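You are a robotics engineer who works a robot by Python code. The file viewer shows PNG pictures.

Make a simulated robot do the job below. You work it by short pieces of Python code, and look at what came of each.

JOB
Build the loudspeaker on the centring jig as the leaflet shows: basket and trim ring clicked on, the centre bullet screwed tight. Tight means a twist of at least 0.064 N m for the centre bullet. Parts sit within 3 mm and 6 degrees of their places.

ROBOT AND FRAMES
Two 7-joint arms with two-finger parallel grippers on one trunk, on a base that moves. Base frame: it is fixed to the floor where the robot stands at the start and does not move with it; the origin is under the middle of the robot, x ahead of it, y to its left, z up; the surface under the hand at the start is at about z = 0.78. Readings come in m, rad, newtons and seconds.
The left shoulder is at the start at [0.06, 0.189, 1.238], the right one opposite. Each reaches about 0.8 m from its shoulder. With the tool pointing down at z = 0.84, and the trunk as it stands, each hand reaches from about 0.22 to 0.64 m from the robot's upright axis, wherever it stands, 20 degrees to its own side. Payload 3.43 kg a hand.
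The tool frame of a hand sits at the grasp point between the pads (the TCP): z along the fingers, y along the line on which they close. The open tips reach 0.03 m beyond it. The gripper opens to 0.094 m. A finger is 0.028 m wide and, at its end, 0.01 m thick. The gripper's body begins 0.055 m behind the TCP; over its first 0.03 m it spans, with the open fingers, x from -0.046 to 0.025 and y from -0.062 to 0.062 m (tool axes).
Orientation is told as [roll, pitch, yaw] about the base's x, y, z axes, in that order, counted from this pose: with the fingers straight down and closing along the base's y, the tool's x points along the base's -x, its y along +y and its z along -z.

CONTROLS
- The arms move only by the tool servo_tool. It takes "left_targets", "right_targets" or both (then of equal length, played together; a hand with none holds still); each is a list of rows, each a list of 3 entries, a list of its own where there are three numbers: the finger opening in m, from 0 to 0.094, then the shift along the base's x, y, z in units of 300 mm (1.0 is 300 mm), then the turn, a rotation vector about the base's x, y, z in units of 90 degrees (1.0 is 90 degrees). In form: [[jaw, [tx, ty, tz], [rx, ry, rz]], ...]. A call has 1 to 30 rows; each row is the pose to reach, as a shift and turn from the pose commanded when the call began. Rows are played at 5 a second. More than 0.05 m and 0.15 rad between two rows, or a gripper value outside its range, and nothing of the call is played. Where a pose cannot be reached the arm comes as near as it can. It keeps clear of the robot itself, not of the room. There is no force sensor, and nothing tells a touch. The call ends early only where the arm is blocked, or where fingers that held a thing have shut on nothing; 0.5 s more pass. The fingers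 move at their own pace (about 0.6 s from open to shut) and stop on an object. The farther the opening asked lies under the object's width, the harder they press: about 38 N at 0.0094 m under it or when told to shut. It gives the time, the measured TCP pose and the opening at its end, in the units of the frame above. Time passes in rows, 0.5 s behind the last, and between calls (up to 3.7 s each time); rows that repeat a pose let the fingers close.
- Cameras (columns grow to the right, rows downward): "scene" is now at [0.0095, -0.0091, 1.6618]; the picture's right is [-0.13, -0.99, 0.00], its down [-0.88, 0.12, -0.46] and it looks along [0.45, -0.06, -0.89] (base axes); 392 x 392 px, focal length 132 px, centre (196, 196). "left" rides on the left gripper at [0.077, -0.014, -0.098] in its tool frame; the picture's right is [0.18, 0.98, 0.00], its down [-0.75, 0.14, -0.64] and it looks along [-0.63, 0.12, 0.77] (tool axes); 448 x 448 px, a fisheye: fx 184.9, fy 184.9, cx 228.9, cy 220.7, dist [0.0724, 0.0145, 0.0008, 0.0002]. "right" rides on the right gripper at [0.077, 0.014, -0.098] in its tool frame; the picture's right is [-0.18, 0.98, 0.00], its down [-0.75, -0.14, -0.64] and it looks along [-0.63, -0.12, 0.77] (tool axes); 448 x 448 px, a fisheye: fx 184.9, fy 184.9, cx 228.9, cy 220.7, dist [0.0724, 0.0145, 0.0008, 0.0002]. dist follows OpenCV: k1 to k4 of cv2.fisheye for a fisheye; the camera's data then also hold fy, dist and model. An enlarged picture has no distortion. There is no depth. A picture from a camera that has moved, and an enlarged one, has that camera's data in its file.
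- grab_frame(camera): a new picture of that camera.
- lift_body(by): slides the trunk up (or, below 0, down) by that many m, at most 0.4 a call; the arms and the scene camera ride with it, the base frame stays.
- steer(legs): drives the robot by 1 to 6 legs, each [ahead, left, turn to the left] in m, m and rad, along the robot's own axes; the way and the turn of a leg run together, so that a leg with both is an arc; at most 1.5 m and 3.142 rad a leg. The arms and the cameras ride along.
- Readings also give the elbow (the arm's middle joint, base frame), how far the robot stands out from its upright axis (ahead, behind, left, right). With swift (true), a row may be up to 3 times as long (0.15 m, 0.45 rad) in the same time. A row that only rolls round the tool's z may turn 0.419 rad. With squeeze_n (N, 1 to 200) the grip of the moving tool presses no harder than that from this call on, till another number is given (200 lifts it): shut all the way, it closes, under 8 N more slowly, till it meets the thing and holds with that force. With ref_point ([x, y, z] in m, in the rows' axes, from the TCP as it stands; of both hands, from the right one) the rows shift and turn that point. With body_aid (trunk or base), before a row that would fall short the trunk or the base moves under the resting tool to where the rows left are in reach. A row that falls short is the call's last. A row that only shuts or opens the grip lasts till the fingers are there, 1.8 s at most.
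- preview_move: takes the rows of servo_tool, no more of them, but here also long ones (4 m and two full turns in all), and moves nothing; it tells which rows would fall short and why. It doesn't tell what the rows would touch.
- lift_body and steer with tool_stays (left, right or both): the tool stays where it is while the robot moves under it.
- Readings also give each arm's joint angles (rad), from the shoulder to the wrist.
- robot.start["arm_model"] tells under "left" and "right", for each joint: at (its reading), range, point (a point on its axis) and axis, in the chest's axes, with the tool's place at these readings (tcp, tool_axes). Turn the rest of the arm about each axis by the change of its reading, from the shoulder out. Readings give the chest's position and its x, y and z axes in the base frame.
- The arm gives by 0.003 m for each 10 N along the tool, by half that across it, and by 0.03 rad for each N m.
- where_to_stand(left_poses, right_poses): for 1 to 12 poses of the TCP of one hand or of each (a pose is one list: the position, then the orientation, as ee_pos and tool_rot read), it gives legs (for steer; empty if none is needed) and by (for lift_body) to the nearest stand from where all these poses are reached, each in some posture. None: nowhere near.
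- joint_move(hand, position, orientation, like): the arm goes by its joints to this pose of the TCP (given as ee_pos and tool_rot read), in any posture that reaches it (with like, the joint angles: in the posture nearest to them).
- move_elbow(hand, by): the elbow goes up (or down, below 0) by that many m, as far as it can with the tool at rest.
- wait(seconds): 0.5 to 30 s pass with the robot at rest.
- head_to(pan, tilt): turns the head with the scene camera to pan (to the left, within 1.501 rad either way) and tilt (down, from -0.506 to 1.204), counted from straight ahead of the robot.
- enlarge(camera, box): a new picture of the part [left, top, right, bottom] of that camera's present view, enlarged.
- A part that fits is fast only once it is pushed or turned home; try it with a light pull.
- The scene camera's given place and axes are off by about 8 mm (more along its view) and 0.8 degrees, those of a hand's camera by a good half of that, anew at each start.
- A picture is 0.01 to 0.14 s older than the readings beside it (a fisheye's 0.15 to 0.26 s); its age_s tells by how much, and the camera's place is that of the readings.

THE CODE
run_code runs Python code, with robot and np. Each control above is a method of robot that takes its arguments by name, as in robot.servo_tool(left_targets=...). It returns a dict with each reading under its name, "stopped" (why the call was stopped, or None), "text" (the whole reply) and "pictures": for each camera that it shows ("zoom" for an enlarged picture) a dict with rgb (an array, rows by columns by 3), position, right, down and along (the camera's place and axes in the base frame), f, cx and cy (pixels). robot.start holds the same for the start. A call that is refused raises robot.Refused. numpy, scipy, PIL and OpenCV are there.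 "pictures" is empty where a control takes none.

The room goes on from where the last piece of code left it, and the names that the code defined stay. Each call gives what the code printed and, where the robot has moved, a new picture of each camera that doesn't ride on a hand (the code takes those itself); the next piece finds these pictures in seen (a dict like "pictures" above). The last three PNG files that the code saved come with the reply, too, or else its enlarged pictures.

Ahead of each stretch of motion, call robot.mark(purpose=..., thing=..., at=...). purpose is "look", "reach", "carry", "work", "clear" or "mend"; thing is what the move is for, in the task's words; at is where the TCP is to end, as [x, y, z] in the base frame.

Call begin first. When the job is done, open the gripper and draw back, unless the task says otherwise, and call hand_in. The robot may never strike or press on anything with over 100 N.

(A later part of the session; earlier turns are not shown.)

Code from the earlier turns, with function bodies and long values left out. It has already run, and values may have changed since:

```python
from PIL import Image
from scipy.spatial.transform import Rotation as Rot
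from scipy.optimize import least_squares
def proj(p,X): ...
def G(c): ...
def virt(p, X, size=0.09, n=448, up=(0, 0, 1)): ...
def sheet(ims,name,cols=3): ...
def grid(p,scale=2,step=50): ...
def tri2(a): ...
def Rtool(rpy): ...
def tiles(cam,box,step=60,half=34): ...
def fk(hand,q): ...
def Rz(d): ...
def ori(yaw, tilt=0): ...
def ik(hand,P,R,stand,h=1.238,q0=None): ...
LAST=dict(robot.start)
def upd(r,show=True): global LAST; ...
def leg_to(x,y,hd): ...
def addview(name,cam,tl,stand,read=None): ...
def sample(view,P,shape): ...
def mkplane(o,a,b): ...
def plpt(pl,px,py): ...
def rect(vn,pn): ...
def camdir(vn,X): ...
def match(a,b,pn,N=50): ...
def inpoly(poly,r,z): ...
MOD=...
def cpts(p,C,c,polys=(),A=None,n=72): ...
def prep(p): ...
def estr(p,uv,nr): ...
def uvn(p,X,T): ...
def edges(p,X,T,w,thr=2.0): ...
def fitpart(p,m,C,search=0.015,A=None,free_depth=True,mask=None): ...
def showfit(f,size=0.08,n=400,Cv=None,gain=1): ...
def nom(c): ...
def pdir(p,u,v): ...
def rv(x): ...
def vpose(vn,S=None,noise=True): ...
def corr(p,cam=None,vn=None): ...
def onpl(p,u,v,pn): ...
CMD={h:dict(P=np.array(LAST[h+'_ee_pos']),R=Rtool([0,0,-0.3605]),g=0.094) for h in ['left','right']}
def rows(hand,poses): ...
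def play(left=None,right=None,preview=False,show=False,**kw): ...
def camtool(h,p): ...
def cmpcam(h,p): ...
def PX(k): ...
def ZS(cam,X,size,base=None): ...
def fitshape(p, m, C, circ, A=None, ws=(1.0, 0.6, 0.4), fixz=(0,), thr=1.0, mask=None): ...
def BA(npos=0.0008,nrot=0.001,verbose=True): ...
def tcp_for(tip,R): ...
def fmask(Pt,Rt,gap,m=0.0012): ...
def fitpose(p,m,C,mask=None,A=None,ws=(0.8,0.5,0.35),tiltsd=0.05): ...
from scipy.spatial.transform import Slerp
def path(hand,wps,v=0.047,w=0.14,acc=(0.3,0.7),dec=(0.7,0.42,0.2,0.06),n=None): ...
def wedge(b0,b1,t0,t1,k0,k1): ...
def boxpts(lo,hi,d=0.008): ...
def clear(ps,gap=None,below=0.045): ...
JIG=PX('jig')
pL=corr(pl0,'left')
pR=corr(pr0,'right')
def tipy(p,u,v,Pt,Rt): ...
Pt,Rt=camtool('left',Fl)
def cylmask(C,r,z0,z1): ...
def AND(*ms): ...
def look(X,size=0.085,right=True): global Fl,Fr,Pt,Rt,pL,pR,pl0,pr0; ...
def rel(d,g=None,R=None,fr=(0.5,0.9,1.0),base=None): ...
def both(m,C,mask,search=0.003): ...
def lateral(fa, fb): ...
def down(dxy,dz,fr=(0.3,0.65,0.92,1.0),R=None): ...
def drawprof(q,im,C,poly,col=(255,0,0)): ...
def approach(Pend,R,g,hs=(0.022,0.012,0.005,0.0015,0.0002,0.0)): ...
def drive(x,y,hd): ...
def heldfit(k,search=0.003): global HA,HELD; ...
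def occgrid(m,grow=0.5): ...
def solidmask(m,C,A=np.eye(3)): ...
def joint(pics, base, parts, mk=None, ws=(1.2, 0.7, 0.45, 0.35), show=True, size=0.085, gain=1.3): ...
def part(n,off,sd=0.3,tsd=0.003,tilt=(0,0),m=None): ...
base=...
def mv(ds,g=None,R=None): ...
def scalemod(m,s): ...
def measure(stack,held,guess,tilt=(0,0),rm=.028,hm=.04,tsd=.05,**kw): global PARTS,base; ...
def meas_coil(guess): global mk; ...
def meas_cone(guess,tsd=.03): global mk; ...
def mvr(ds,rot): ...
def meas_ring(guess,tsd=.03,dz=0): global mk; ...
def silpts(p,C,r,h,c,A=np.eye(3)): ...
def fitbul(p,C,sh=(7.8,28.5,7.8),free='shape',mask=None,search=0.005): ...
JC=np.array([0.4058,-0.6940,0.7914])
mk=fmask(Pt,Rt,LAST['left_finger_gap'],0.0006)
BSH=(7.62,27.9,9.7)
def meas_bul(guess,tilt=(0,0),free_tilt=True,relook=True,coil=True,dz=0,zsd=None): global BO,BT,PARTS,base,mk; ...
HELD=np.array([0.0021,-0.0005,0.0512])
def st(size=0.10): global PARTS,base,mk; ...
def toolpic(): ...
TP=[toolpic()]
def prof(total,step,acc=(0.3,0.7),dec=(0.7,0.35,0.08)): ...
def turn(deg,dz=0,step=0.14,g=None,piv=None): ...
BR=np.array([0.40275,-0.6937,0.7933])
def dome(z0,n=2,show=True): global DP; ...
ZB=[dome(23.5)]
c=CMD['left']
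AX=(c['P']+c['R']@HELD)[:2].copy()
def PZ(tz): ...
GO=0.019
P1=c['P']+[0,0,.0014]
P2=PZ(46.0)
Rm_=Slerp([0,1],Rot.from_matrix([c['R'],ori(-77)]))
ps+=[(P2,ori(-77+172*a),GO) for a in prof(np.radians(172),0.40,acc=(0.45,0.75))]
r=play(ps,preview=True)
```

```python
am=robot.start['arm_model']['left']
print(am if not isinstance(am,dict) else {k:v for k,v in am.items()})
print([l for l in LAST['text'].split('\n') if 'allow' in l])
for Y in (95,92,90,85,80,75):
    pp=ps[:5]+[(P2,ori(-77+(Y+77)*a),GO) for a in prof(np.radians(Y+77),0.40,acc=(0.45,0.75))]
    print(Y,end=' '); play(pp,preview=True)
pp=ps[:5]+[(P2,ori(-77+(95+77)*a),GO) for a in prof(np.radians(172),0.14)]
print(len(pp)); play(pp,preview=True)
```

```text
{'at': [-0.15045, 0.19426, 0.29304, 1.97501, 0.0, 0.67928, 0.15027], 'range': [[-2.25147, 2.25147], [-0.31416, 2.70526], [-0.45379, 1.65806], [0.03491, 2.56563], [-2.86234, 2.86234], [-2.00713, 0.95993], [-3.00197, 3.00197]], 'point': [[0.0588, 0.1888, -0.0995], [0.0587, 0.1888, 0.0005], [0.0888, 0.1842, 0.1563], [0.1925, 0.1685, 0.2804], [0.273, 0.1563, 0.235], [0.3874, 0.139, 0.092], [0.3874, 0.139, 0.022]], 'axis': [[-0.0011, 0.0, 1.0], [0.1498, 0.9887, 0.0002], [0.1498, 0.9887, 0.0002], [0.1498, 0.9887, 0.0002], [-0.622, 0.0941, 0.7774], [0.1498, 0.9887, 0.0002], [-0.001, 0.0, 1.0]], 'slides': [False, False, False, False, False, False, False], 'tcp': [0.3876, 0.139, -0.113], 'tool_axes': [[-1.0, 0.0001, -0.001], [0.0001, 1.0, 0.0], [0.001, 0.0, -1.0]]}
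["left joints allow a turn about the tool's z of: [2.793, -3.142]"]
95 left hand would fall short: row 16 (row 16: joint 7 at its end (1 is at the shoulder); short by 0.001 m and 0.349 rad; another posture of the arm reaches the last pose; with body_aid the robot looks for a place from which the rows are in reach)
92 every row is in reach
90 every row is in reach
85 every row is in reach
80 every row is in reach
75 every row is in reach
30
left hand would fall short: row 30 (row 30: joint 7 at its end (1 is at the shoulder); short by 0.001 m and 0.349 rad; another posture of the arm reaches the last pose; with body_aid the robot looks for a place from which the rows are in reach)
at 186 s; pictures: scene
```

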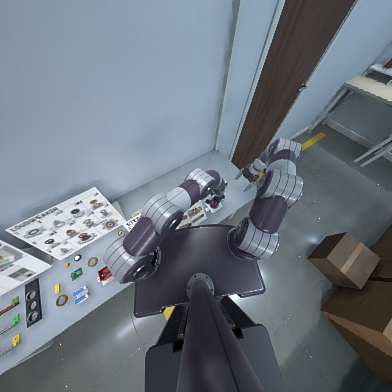

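```python
ps=ps[:5]+[(P2,ori(-77+169*a),GO) for a in prof(np.radians(169),0.40,acc=(0.45,0.75))]
robot.mark(purpose='work',thing='centre bullet',at=P2.tolist())
play(ps); st(); ZB.append(dome(23.8,1))
```

```text
left t 189.6 cmd [ 0.4057 -0.6948  0.867 ] meas-cmd mm [-1.4  0.5  3.3] rot mrad [ 7.8  4.3 10.3] gap 0.019 q [-0.871, 1.197, 0.36, 0.993, 0.003, 0.595, 2.841] chest [0.1185, -0.3938, 1.2552]  
left cam-derived - cmd [-1.1  1.1  2.1] [6.4 3.1 8.1]
base [[0.4049, -0.6942, 0.7941], [0.4027, -0.6932, 0.7929]]
jig2 off [ 0. -0. -0.] tilt [0.8 1.5] [(46, 0.12), (73, 0.1)]
magnet2 off [-0.57 -0.65  4.99] tilt [-1.7  6.7] [(37, 0.05), (55, 0.17)]
plate4 off [-0.95 -0.6  12.46] tilt [0.8 5.6] [(80, 0.09)]
basket0 off [ 0.2 -0.6 20.1] tilt [0. 0.] []
cone2 off [-0.47 -0.36 31.47] tilt [ 0.1 -0. ] [(2, 1.13)]
ring off [-0.91 -0.4  37.49] tilt [ 2.8 -0.2] [(84, 0.24), (120, 0.25)]
TIPS [-0.36  0.77 45.08] HELDpt [ 0.16 -1.17 23.86] cmd-based tips [-0.11 -0.76 45.6 ]
dome-> bullet bottom [[0.02, -0.4, 23.84]] 11 0.32
at 190 s; pictures: scene, a.png, c.png
```

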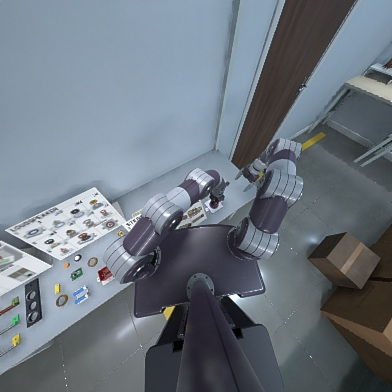

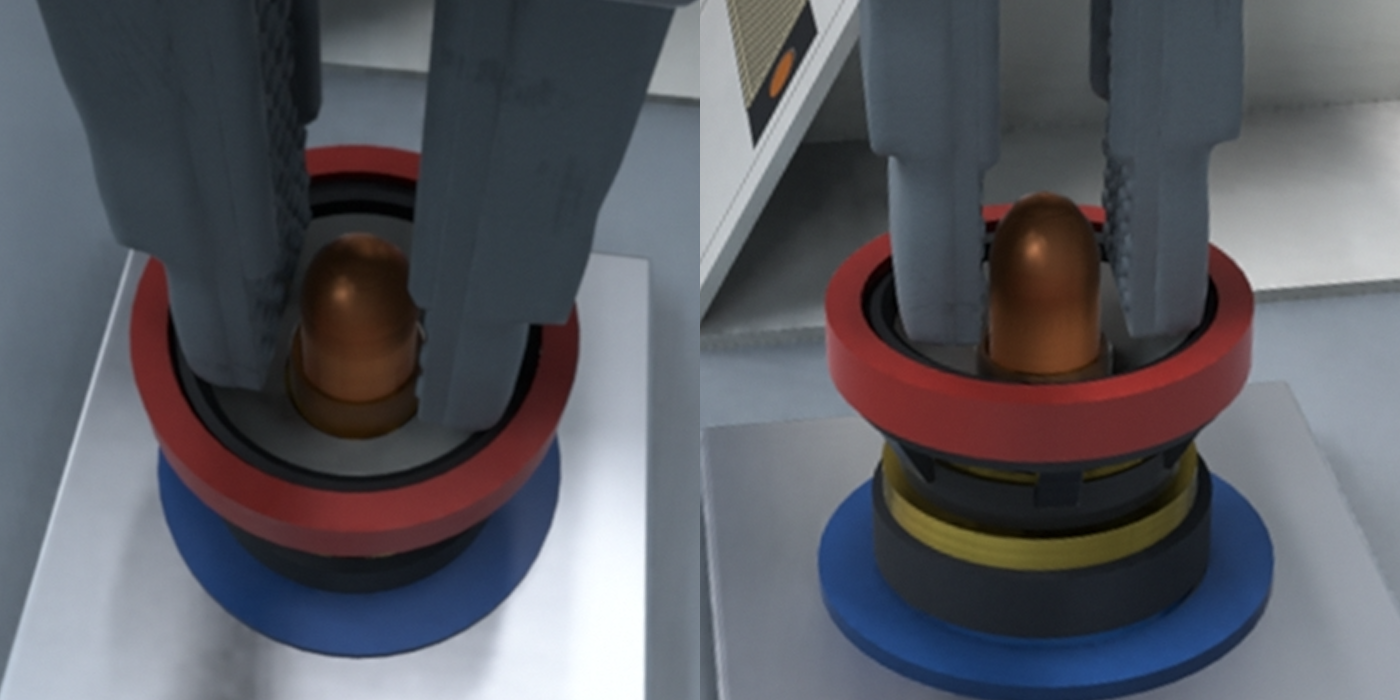

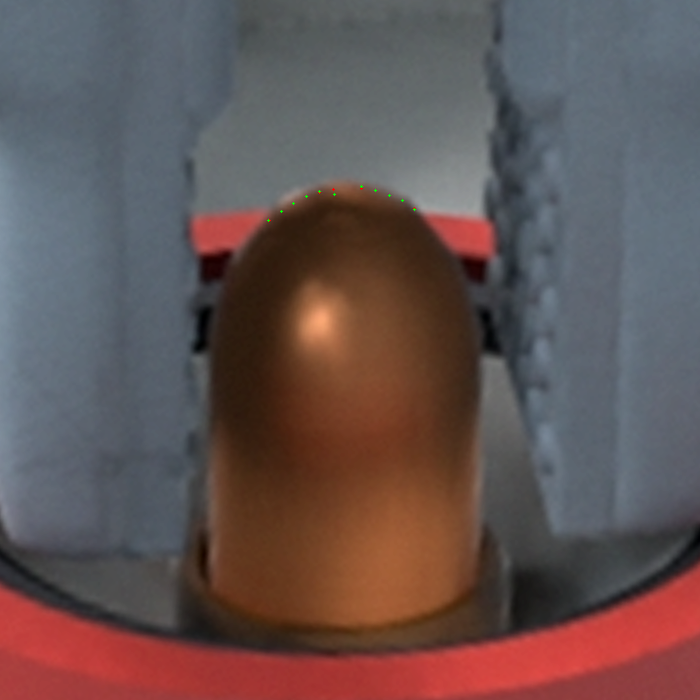

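```python
def bul_in_hand(zb):
    # left camera only, height taken from the side view
    p=pL; C=base[0]+np.array([0,-.4,zb])*.001; m=fmask(Pt,Rt,LAST['left_finger_gap'],0.0004)
    d=C-p['position']; e1=np.cross(d,[0,0,1.]); e1/=np.linalg.norm(e1); ppm=np.linalg.norm(proj(p,C+e1*.001)-proj(p,C))
    for w in (1.5,1,.6,.4):
        L,T=silpts(p,C,*BSH); k=(L[:,2]*1000+zb>41)&m(p,C+L)
        e,nr,ok=edges(p,C+L,T,max(2.5,w*ppm),1.2); ok&=k
        r=least_squares(lambda x:((proj(p,C+np.array([x[0],x[1],0])*.001+L)-e)*nr).sum(1)[ok],np.zeros(2),loss='soft_l1',f_scale=.3); C=C+np.array([r.x[0],r.x[1],0])*.001
    g=C+[0,0,.025]; tp=Pt+Rt@[0,0,.027]
    print('bullet rel jig',((C-base[0])*1000).round(2),'bullet - grip centre (base mm)',((g-tp)*1000).round(2),ok.sum())
    sheet([showfit(dict(p=p,C=C,L=L[ok],e=e[ok]),0.05,700,C+[0,0,.025],1.4)],'b.png',1)
bul_in_hand(23.6)
```

```text
bullet rel jig [-0.22 -0.62 23.6 ] bullet - grip centre (base mm) [ 0.13 -1.37  0.52] 33
at 190 s; pictures: b.png
```

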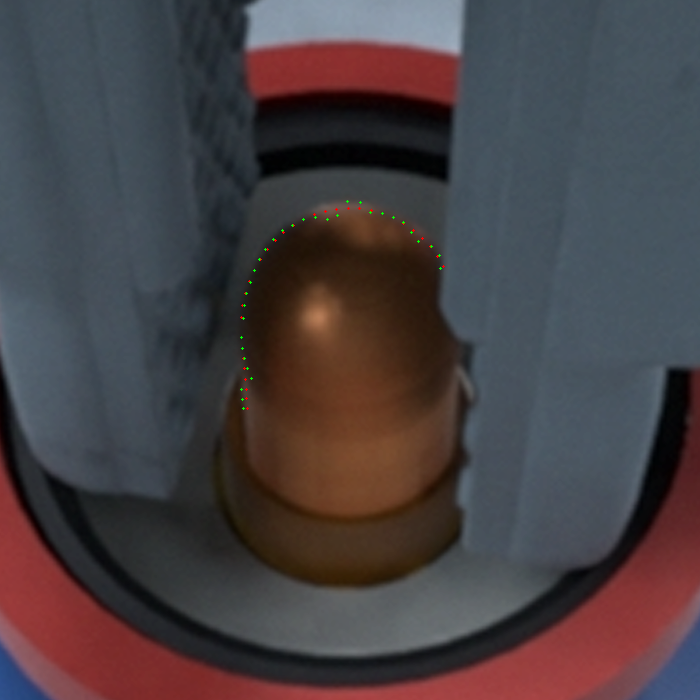

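```python
import os
print(sorted(os.listdir('.')))
z=robot.enlarge(camera='scene',box=[0,165,130,295])['pictures']['zoom']
Image.fromarray(z['rgb']).resize((1000,1000),Image.LANCZOS).save('a.png')
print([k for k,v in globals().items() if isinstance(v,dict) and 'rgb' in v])
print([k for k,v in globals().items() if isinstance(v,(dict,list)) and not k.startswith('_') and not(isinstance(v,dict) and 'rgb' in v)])
```

```text
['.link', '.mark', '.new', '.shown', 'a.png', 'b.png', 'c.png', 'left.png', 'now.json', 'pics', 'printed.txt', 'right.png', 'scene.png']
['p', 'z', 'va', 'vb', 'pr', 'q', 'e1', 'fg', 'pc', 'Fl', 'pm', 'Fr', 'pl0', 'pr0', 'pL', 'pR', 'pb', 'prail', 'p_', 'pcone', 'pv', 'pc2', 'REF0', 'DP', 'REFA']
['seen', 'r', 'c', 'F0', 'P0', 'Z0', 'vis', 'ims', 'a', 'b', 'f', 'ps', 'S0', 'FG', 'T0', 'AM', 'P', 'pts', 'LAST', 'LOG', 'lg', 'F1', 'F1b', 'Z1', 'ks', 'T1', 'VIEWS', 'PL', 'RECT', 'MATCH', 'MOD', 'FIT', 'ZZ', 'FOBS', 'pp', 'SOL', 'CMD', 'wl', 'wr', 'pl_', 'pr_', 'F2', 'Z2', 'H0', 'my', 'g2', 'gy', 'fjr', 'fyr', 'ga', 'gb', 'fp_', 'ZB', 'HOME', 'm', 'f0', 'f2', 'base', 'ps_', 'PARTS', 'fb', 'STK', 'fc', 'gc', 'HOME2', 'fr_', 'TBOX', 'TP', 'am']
at 190 s; pictures: a.png
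```

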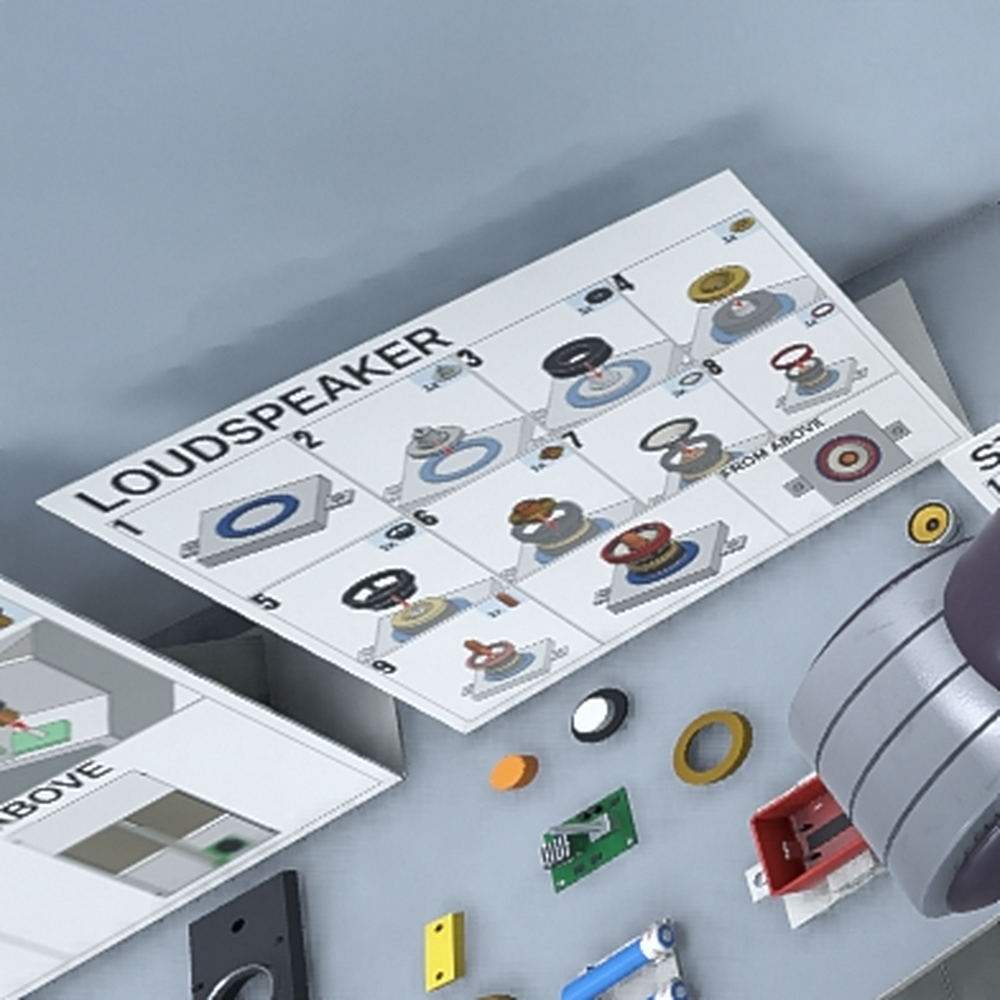

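```python
AX=AX+[0,-.0006]
P2=PZ(46.0); P3=PZ(44.9)
ps=[(P2,ori(92),0.0),(P2,ori(92),0.0),(P3,ori(88),0.0)]+[(P3,ori(88-173*a),0.0) for a in prof(np.radians(173),0.33,acc=(0.5,0.8))]
robot.mark(purpose='work',thing='centre bullet',at=P3.tolist())
play(ps,squeeze_n=16); st(); ZB.append(dome(23.3,1))
```

```text
left t 193.3 cmd [ 0.4057 -0.6954  0.8659] meas-cmd mm [-2.4 -0.5  3.4] rot mrad [ 1.3 -3.9  2.5] gap 0.0144 q [-0.876, 1.197, 0.367, 0.986, -0.005, 0.592, -0.244] chest [0.1181, -0.3941, 1.2556]  
left cam-derived - cmd [-3.2 -0.1  3.8] [ 2.9 -2.3 -1.3]
base [[0.4028, -0.694, 0.7946], [0.4029, -0.6934, 0.7928]]
jig2 off [ 0. -0.  0.] tilt [1.  1.6] [(46, 0.08), (73, 0.06)]
magnet2 off [-0.14 -0.28  4.26] tilt [-11.3  20.5] [(37, 0.23), (59, 0.23)]
plate4 off [-0.75 -0.6  12.36] tilt [-3.8  2.4] [(80, 0.07)]
basket0 off [ 0.2 -0.6 20.1] tilt [ 0. -0.] []
cone2 off [ 0.4 -0.8 31.4] tilt [0. 0.] []
ring off [-0.82 -0.35 37.46] tilt [ -3.8 -11.6] [(99, 0.24), (137, 0.26)]
TIPS [-0.27 -1.44 45.11] HELDpt [-0.9   0.67 23.91] cmd-based tips [-0.11 -1.36 44.5 ]
dome-> bullet bottom [[0.01, -0.4, 23.28]] 12 0.24
at 193 s; pictures: scene, a.png, c.png
```

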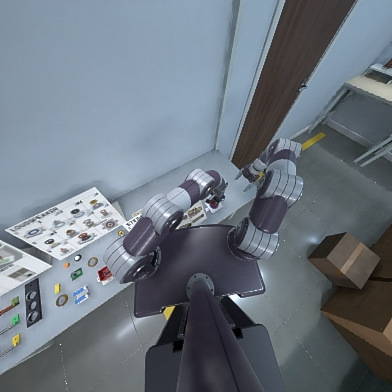

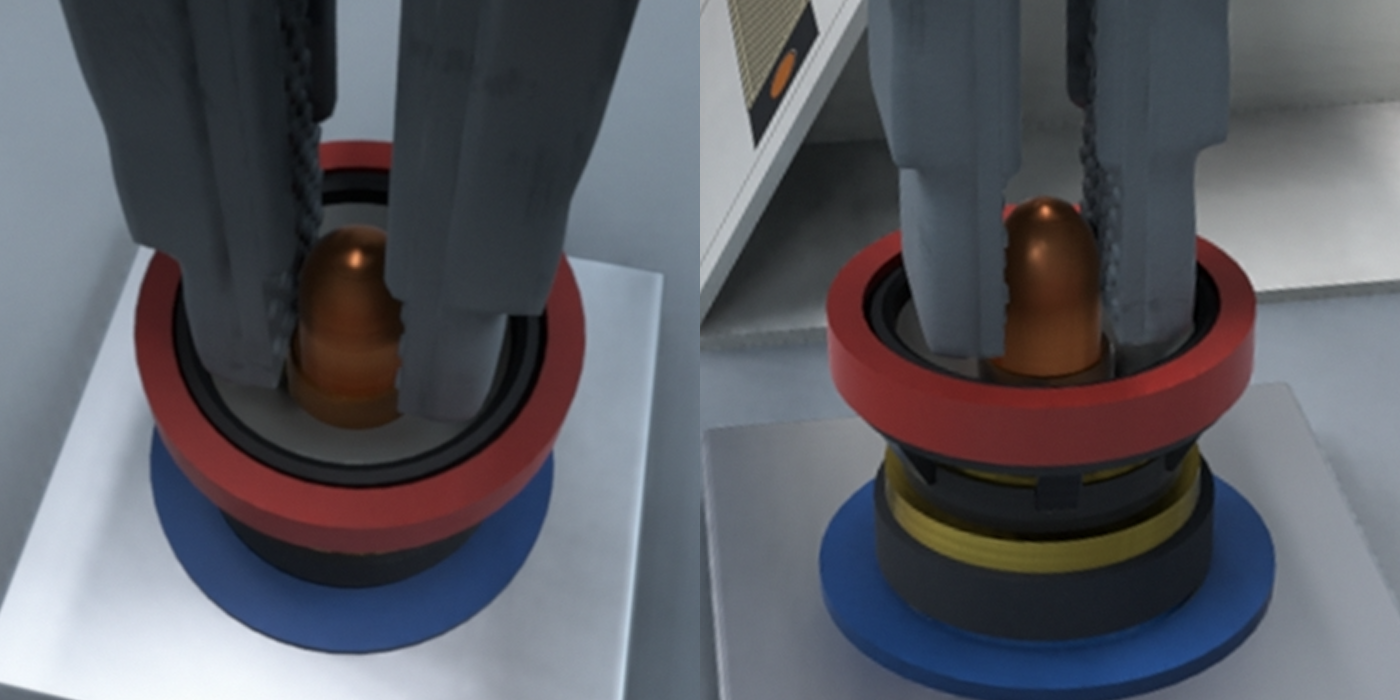

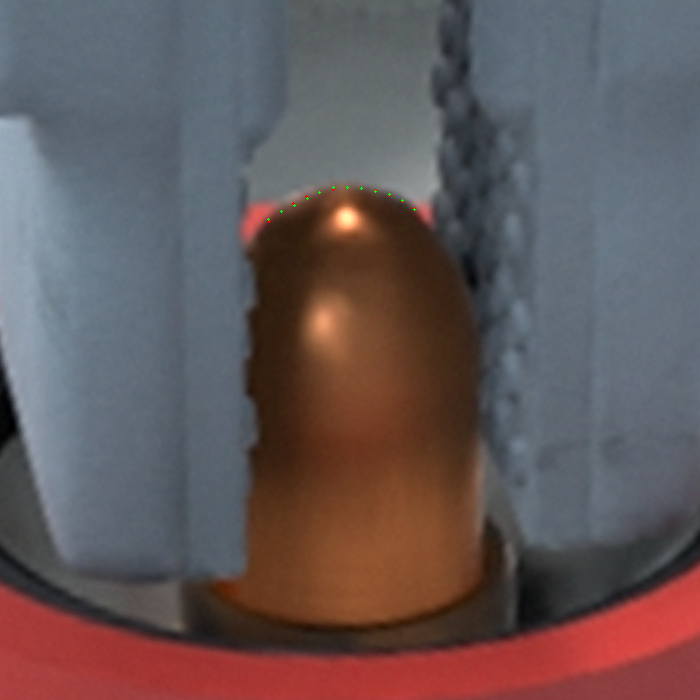

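```python
def back(tz=46.2):
    c=CMD['left']; Pu=PZ(tz); y0=np.degrees(np.arctan2(-c['R'][1,0],-c['R'][0,0]))
    ps=[(Pu,ori(y0),0.0),(Pu,ori(y0),GO)]+[(Pu,ori(y0+(92-y0)*a),GO) for a in prof(np.radians(92-y0),0.40,acc=(0.35,0.7))]
    return play(ps)
def fwd(tz=44.8,sq=16,to=-85):
    c=CMD['left']; P3=PZ(tz)
    ps=[(c['P'],c['R'],0.0),(P3,ori(88),0.0)]+[(P3,ori(88-(88-to)*a),0.0) for a in prof(np.radians(88-to),0.33,acc=(0.5,0.8))]
    return play(ps,squeeze_n=sq)
SV=[]
def side():
    ZB.append(dome(ZB[-1][2]-.4,1,False)); SV.append(virt(DP,JIG+[0,0,.04],.07,500)['rgb']); print('advance',round(ZB[-2][2]-ZB[-1][2],2)); return ZB[-2][2]-ZB[-1][2]
SV.append(virt(DP,JIG+[0,0,.04],.07,500)['rgb'])
AX=AX+[-.0001,.0002]
robot.mark(purpose='work',thing='centre bullet',at=PZ(44.8).tolist())
for i in range(2):
    if back()['stopped'] or fwd()['stopped']: break
    if side()<0.35: break
st(); sheet(SV[-3:],'b.png',3)
```

```text
left t 196.5 cmd [ 0.4056 -0.6952  0.8672] meas-cmd mm [-2.1 -0.6  3.6] rot mrad [1.8 5.1 5.3] gap 0.0195 q [-0.873, 1.19, 0.377, 0.983, 0.003, 0.593, 2.836] chest [0.1184, -0.3952, 1.2558]  
left t 199.8 cmd [ 0.4056 -0.6952  0.8658] meas-cmd mm [-2.6 -0.4  4.7] rot mrad [5.9 1.5 3.5] gap 0.0143 q [-0.874, 1.192, 0.377, 0.977, -0.005, 0.597, -0.241] chest [0.1194, -0.3935, 1.2547]  
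dome-> bullet bottom [[0.47, -0.4, 23.25]] 12 0.25
advance 0.03
left cam-derived - cmd [-3.   0.1  2.9] [ 7.5 -2.3  3.1]
base [[0.4027, -0.6942, 0.7933], [0.4029, -0.6931, 0.793]]
jig2 off [-0.  0.  0.] tilt [0.6 1.2] [(48, 0.27), (73, 0.13)]
magnet2 off [ 0.2  -0.43  3.98] tilt [ 6.3 27.6] [(41, 0.11), (61, 0.33)]
plate4 off [ 0.17 -0.6  11.39] tilt [ 2.3 11.8] [(64, 0.08)]
basket0 off [ 0.2 -0.6 20.1] tilt [ 0. -0.] []
cone2 off [ 0.4 -0.8 31.4] tilt [0. 0.] []
ring off [ 0.12 -1.48 37.37] tilt [ 1.3 -4.5] [(91, 0.21), (141, 0.3)]
TIPS [-0.07 -0.67 45.42] HELDpt [-0.7   1.54 24.23] cmd-based tips [-0.21 -1.16 44.4 ]
at 200 s; pictures: scene, a.png, b.png
```

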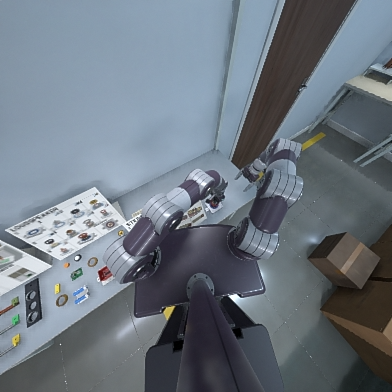

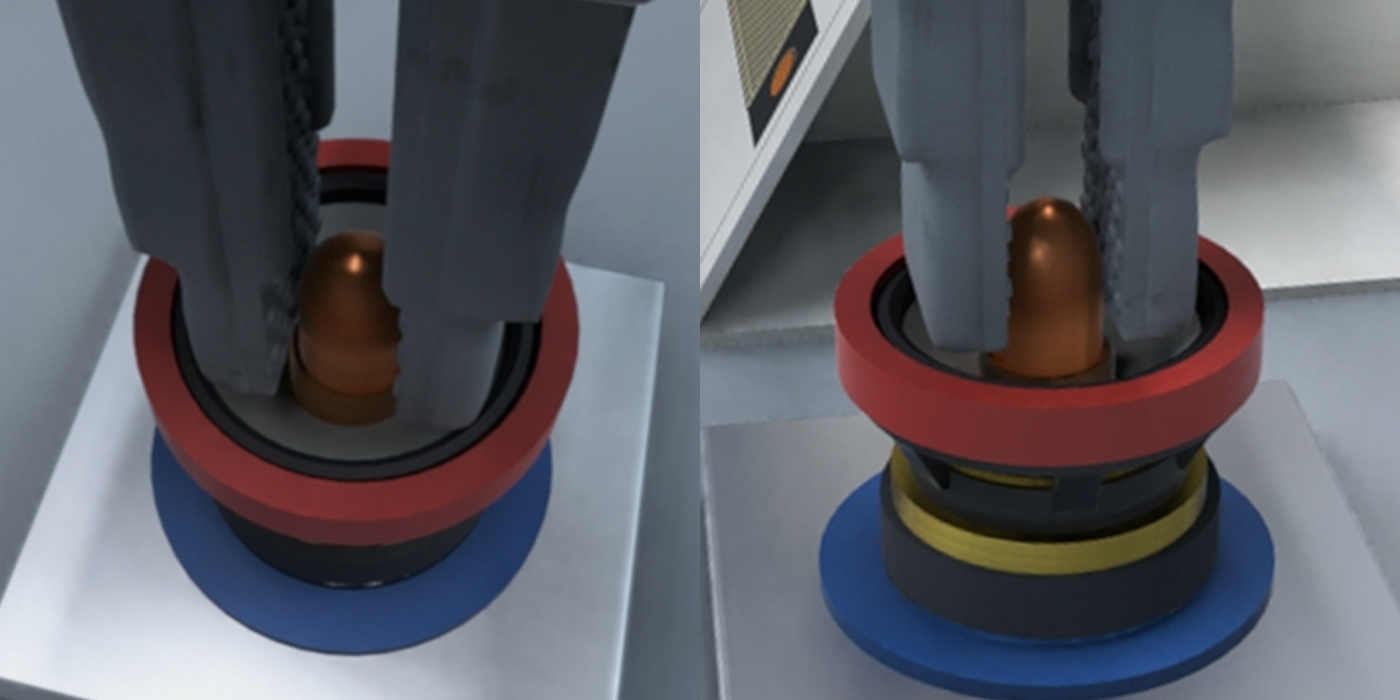

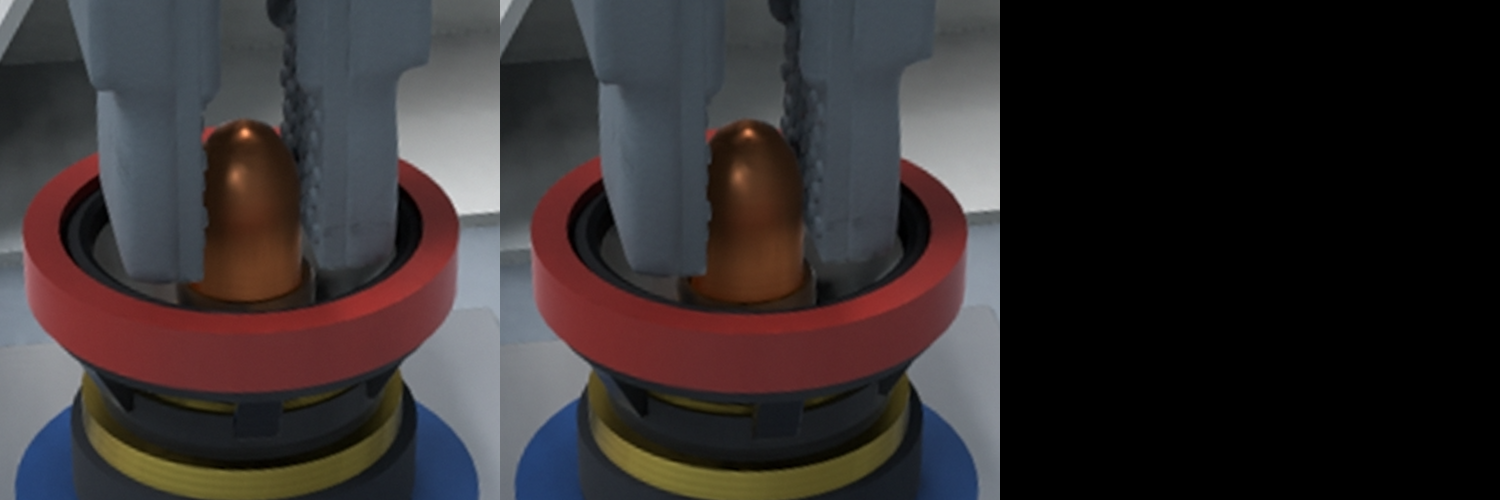

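```python
HB=[]
def st2(z0,relook=True,size=0.10,out='c.png'):
    global mk,base,PARTS
    if relook: look(JIG+[0,0,.036],size)
    fm=fmask(Pt,Rt,LAST['left_finger_gap'],0.002)
    mk=AND(fm,cylmask(JIG,.01,.035,.09))
    fr=both(MOD['ring'],JIG+[0,0,.037],AND(mk,cylmask(JIG,.01,.02,.09)),0.005); b0=[f['C']-np.array([0,-.7,37.4])*.001 for f in fr]
    P_=[part('jig2',[0,0,0],.01,.001),part('magnet2',[0.0,-.55,4.8],[1.5,1.5,.1],.002),part('plate4',[0,-.6,12.1],[1.5,1.5,.1],.002),part('basket0',[0,-.6,20.1],.1),part('cone2',[0,-.8,31.4],[1.5,1.5,.1],.002),part('ring',[0,-.7,37.3],[1.5,1.5,.1],.002)]
    base,PARTS=joint([pL,pR],b0,P_,mk,ws=(1.8,1.3,.9,.6,.4,.35),show=False)
    B=np.array([0,-.4,z0])
    for w in (1.5,1,.6,.4):
        ob=[]
        for i,p in enumerate((pL,pR)):
            C=base[i]+B*.001; d=C-p['position']; e1=np.cross(d,[0,0,1.]); e1/=np.linalg.norm(e1); ppm=np.linalg.norm(proj(p,C+e1*.001)-proj(p,C))
            L,T=silpts(p,C,*BSH); k=(L[:,2]>0.030)&(abs(L@e1)<0.0045)
            if i==0: k&=fmask(Pt,Rt,LAST['left_finger_gap'],0.0006)(p,C+L)
            e,nr,ok=edges(p,C+L,T,max(2.5,w*ppm),1.2); ok&=k; ob.append((i,p,L[ok],e[ok],nr[ok]))
        r=least_squares(lambda x:np.concatenate([((proj(p,base[i]+(B+x)*.001+L)-e)*nr).sum(1) for i,p,L,e,nr in ob]),np.zeros(3),loss='soft_l1',f_scale=.3); B=B+r.x
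    T_=((Pt+Rt@[0,0,.03]-base[0])*1000)
    print('BULLET',B.round(2),[len(o[2]) for o in ob],np.abs(r.fun).mean().round(2),'TIPS',T_.round(2))
    HB.append(dict(B=B,T=T_,pL=pL,pR=pR,base=base,t=LAST['time']))
    if out: sheet([showfit(dict(p=p,C=base[i]+B*.001,L=L,e=e),0.07,700,base[i]+[0,0,.045],1.4) for i,p,L,e,nr in ob],out,2)
    return B
st2(23.2,False); st2(23.2)
```

```text
base [[0.4027, -0.6941, 0.7934], [0.4029, -0.6932, 0.7931]]
jig2 off [-0.  0.  0.] tilt [0.2 0.8] [(48, 0.25), (73, 0.12)]
magnet2 off [ 0.23 -0.17  4.45] tilt [0.7 0.5] [(40, 0.31), (62, 0.17)]
plate4 off [ 0.12 -1.35 12.12] tilt [0.2 1.5] [(80, 0.14)]
basket0 off [ 0.  -0.6 20.1] tilt [ 0. -0.] []
cone2 off [ 0.  -0.8 31.4] tilt [0. 0.] []
ring off [ 0.12 -1.51 37.33] tilt [ 1.1 -2.7] [(79, 0.25), (128, 0.3)]
BULLET [ 0.2  -0.61 23.13] [11, 12] 0.29 TIPS [-0.06 -0.71 45.27]
left cam-derived - cmd [-3.   0.1  2.9] [ 7.5 -2.3  3.1]
base [[0.4027, -0.6941, 0.7934], [0.4029, -0.6932, 0.7932]]
jig2 off [-0.  0.  0.] tilt [0.2 0.8] [(48, 0.26), (73, 0.12)]
magnet2 off [ 0.24 -0.17  4.45] tilt [0.9 0.3] [(40, 0.31), (59, 0.15)]
plate4 off [ 0.11 -1.35 12.12] tilt [0.2 1.5] [(80, 0.15)]
basket0 off [-0.  -0.6 20.1] tilt [0. 0.] []
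cone2 off [ 0.  -0.8 31.4] tilt [-0. -0.] []
ring off [ 0.12 -1.51 37.33] tilt [ 1.1 -2.7] [(80, 0.23), (128, 0.29)]
BULLET [ 0.21 -0.62 23.13] [11, 12] 0.29 TIPS [-0.06 -0.71 45.3 ]
at 200 s; pictures: a.png, c.png
```

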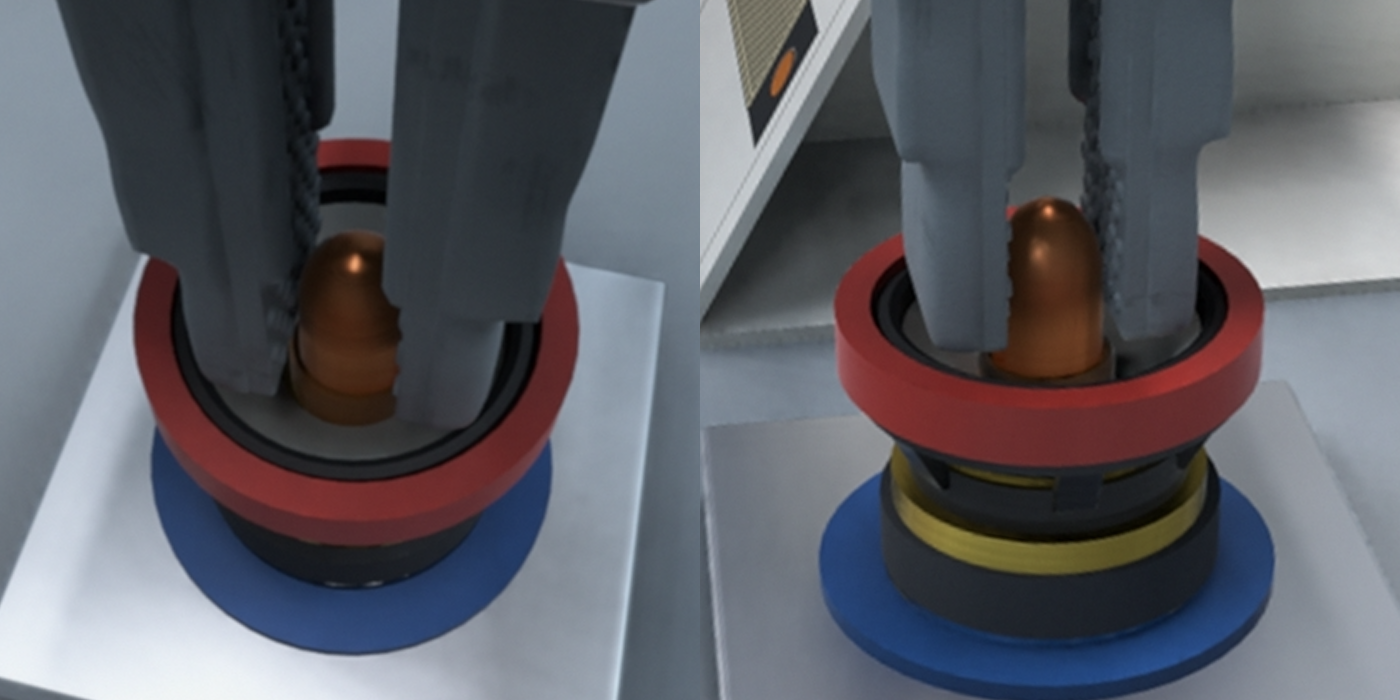

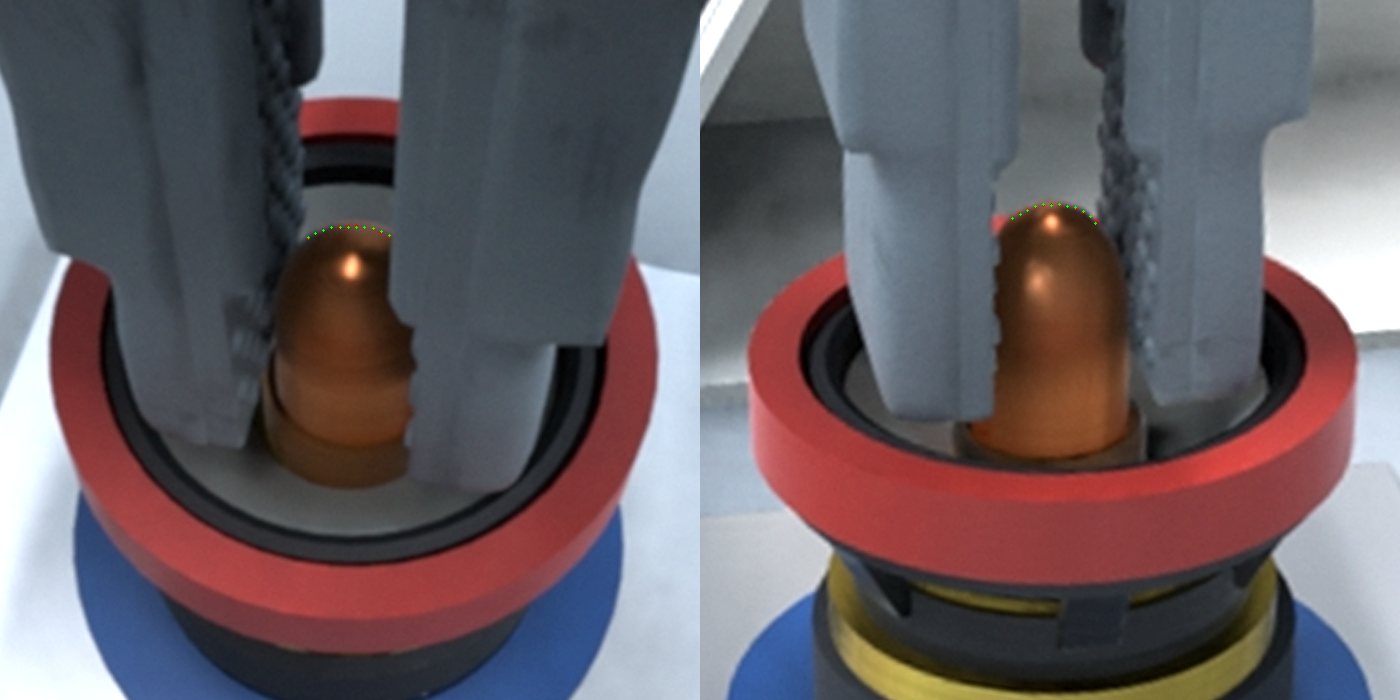

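```python
def yawof(R): return np.degrees(np.arctan2(-R[1,0],-R[0,0]))
def back(tz=47.4,unload=1.0):
    c=CMD['left']; Pu=PZ(tz); y0=yawof(c['R']); P1=c['P']+[0,0,unload*.001]
    ps=[(P1,c['R'],0.0),(Pu,ori(y0),GO)]+[(Pu,ori(y0+(92-y0)*a),GO) for a in prof(np.radians(92-y0),0.40,acc=(0.1,0.45,0.8))]
    return play(ps)
GO=0.0195
back(); st2(23.1,out=None); i1=np.array(Image.open('a.png'))
fwd(45.8); st2(22.8,out=None); i2=np.array(Image.open('a.png'))
Image.fromarray(np.vstack([i1,i2])).save('a.png')
```

```text
left t 202.9 cmd [ 0.4056 -0.6952  0.8684] meas-cmd mm [-2.9 -0.5  2.9] rot mrad [ 4.   0.2 10.3] gap 0.0195 q [-0.876, 1.182, 0.386, 0.976, -0.002, 0.6, 2.85] chest [0.1193, -0.3957, 1.2558]  
left cam-derived - cmd [-2.9 -0.5  1.7] [6.1 0.7 9.2]
base [[0.404, -0.6943, 0.7928], [0.4029, -0.6933, 0.793]]
jig2 off [-0.  0. -0.] tilt [0.4 0.4] [(44, 0.13), (73, 0.15)]
magnet2 off [ 0.35 -1.14  5.01] tilt [-0.3  2.3] [(34, 0.11), (61, 0.2)]
plate4 off [ 0.41 -1.5  12.12] tilt [0.2 1.6] [(80, 0.15)]
basket0 off [-0.  -0.6 20.1] tilt [-0.  0.] []
cone2 off [ 0.  -0.8 31.4] tilt [-0.  0.] []
ring off [ 0.4  -1.76 37.36] tilt [1.2 0.9] [(82, 0.15), (105, 0.36)]
BULLET [ 0.28 -1.05 23.31] [12, 12] 0.51 TIPS [-1.41 -1.16 47.29]
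left t 206.4 cmd [ 0.4056 -0.6952  0.8668] meas-cmd mm [-2.7 -0.2  3.3] rot mrad [-0.9 -1.1  8.5] gap 0.0146 q [-0.874, 1.175, 0.394, 0.983, 0.0, 0.586, -0.246] chest [0.1194, -0.3952, 1.2558]  
left cam-derived - cmd [-2.1  1.1  3.8] [-1.1 -0.1  5. ]
base [[0.4037, -0.6938, 0.7936], [0.4028, -0.6931, 0.793]]
jig2 off [-0.  0.  0.] tilt [0.5 1.3] [(48, 0.07), (72, 0.15)]
magnet2 off [ 0.02 -0.18  4.47] tilt [0.4 0.4] [(41, 0.46), (61, 0.13)]
plate4 off [ 0.18 -1.28 12.13] tilt [-0.2  1.8] [(80, 0.15)]
basket0 off [ 0.  -0.6 20.1] tilt [ 0. -0.] []
cone2 off [-0.  -0.8 31.4] tilt [-0.  0.] []
ring off [ 0.19 -1.36 37.34] tilt [-0.3 -2.6] [(79, 0.23), (133, 0.28)]
BULLET [ 0.09 -0.31 22.82] [11, 12] 0.37 TIPS [-0.14 -0.24 46.94]
at 206 s; pictures: scene, a.png
```

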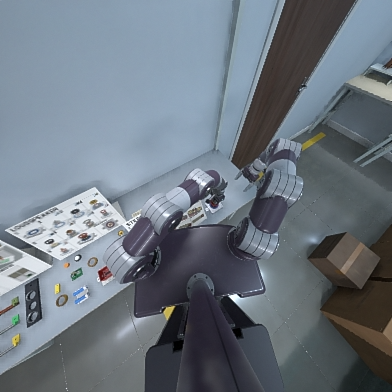

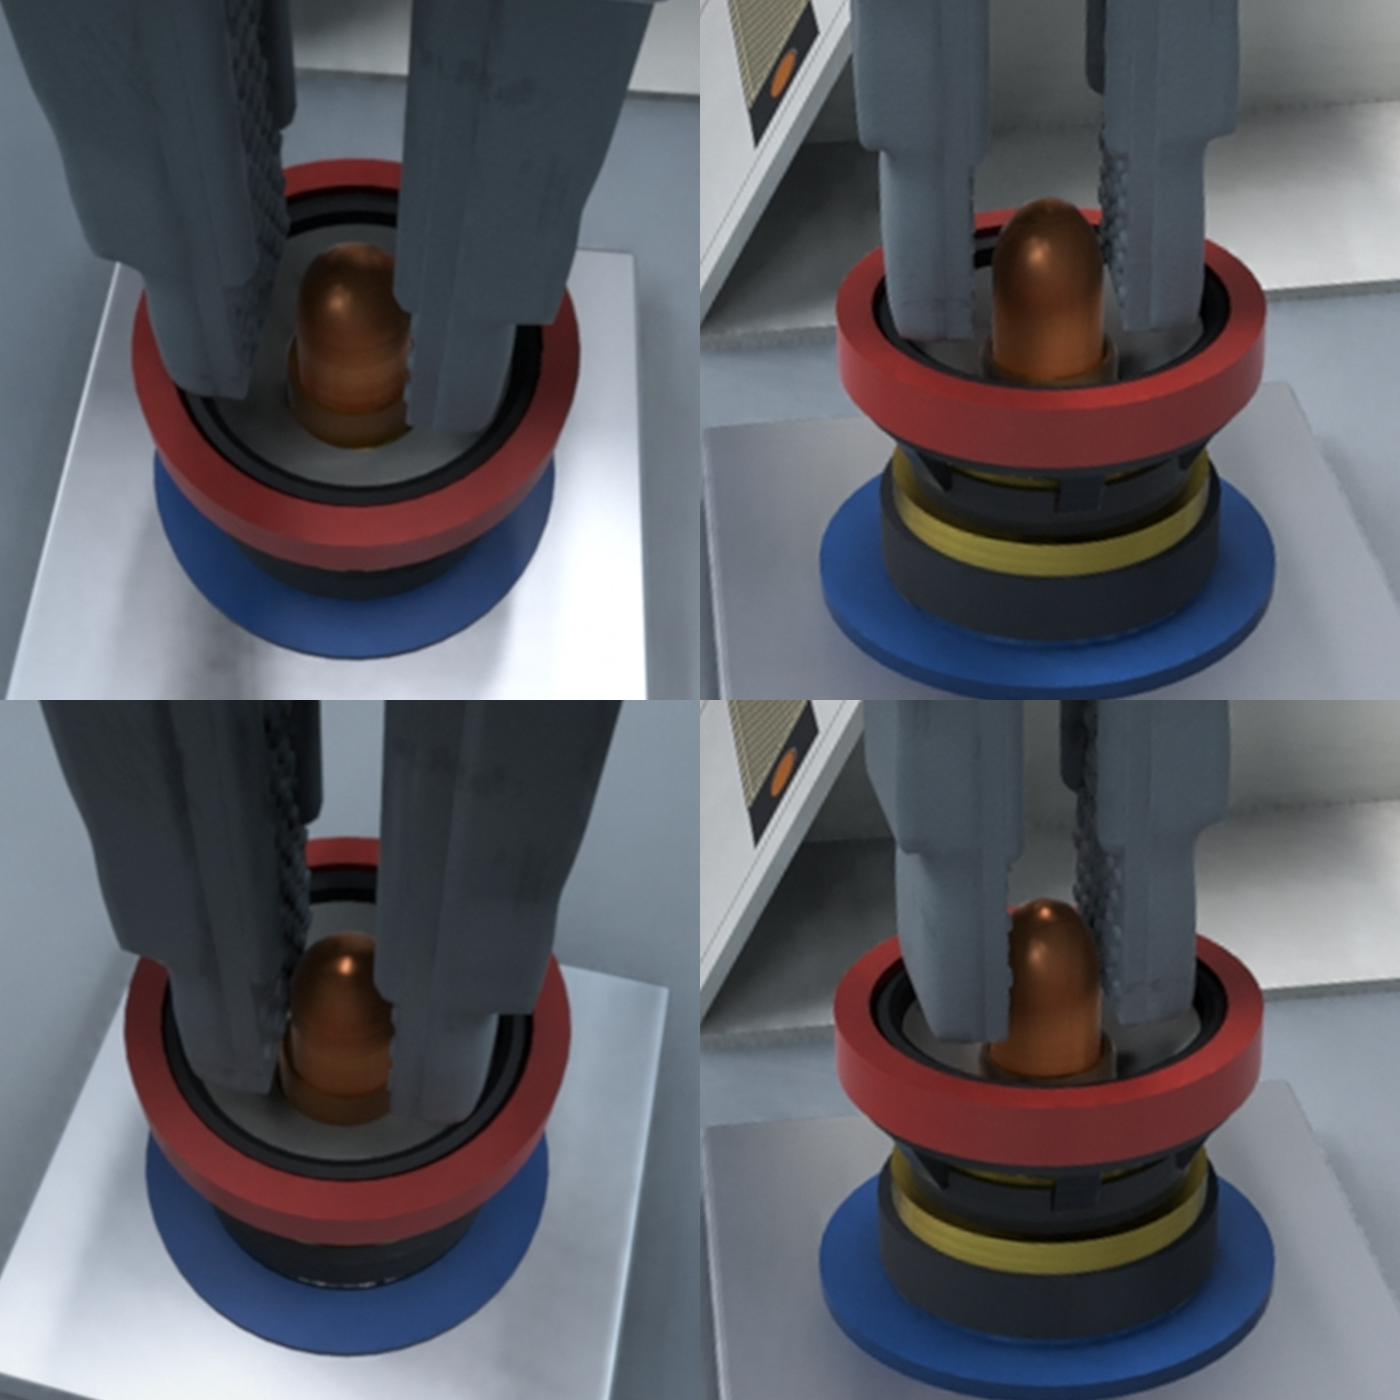

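```python
import io,contextlib
def quiet(f,*a,keep=('BULLET','ring off'),**k):
    s=io.StringIO()
    with contextlib.redirect_stdout(s): r=f(*a,**k)
    for l in s.getvalue().split('\n'):
        if l.startswith(keep): print(l)
    return r
GO=0.0205; AX=AX+[.0002,0]
def cycles(n,tzb=47.2,tzf=45.7,sq=16):
    ims=[virt(pR,JIG+[0,0,.036],.085,500)['rgb']]
    for i in range(n):
        zp=HB[-1]['B'][2]
        if back(tzb)['stopped'] or fwd(tzf,sq)['stopped']: break
        B=quiet(st2,zp-.3,out=None); ims.append(virt(pR,JIG+[0,0,.036],.085,500)['rgb']); print('advance',round(zp-B[2],2))
        if zp-B[2]<0.12: break
    sheet(ims,'b.png',min(4,len(ims)))
cycles(3)
```

```text
left t 209.7 cmd [ 0.4058 -0.6952  0.8682] meas-cmd mm [-2.5 -1.9  1.8] rot mrad [ 4.8  5.2 10.3] gap 0.0203 q [-0.873, 1.187, 0.389, 0.962, 0.007, 0.606, 2.836] chest [0.1193, -0.3957, 1.2558]  
left t 213.5 cmd [ 0.4058 -0.6952  0.8667] meas-cmd mm [-2.5 -1.2  3.7] rot mrad [-2.  -0.2  5.5] gap 0.014 q [-0.874, 1.176, 0.4, 0.974, 0.0, 0.588, -0.248] chest [0.1195, -0.3955, 1.2558]  
ring off [-0.04 -1.99 37.37] tilt [-3.2 -7.7] [(79, 0.23), (138, 0.27)]
BULLET [-0.12 -0.95 22.5 ] [10, 12] 0.35 TIPS [-0.41 -1.04 45.39]
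advance 0.32
left t 216.8 cmd [ 0.4058 -0.6952  0.8682] meas-cmd mm [-2.2 -1.2  2.7] rot mrad [9.  1.3 7.3] gap 0.0206 q [-0.874, 1.182, 0.396, 0.962, 0.0, 0.607, 2.845] chest [0.1192, -0.3957, 1.2558]  
left t 220.8 cmd [ 0.4058 -0.6952  0.8667] meas-cmd mm [-2.  -1.4  3.6] rot mrad [-0.1  1.   1.5] gap 0.0136 q [-0.873, 1.18, 0.4, 0.965, 0.003, 0.593, -0.257] chest [0.1192, -0.3952, 1.2558]  
ring off [ 0.19 -1.21 37.16] tilt [ 2.  -4.3] [(82, 0.22), (126, 0.28)]
BULLET [ 0.41 -0.25 22.03] [10, 12] 0.34 TIPS [ 0.22 -0.88 45.92]
advance 0.47
left t 223.8 cmd [ 0.4058 -0.6952  0.8682] meas-cmd mm [-3.2 -0.5  2.1] rot mrad [5.8 5.2 8.3] gap 0.0208 q [-0.873, 1.178, 0.401, 0.962, 0.003, 0.604, 2.841] chest [0.1193, -0.3957, 1.2558]  
left t 227.4 cmd [ 0.4058 -0.6952  0.8667] meas-cmd mm [-3.4 -0.7  3.3] rot mrad [-1.  -0.1 -0.5] gap 0.0138 q [-0.874, 1.176, 0.403, 0.965, -0.002, 0.595, -0.251] chest [0.1193, -0.3942, 1.2553]  
ring off [-1.01 -1.22 37.28] tilt [ 1.5 -4.3] [(86, 0.28), (127, 0.29)]
BULLET [ 0.12 -0.28 21.75] [11, 12] 0.34 TIPS [-0.16 -1.14 46.21]
advance 0.28
at 227 s; pictures: scene, a.png, b.png
```

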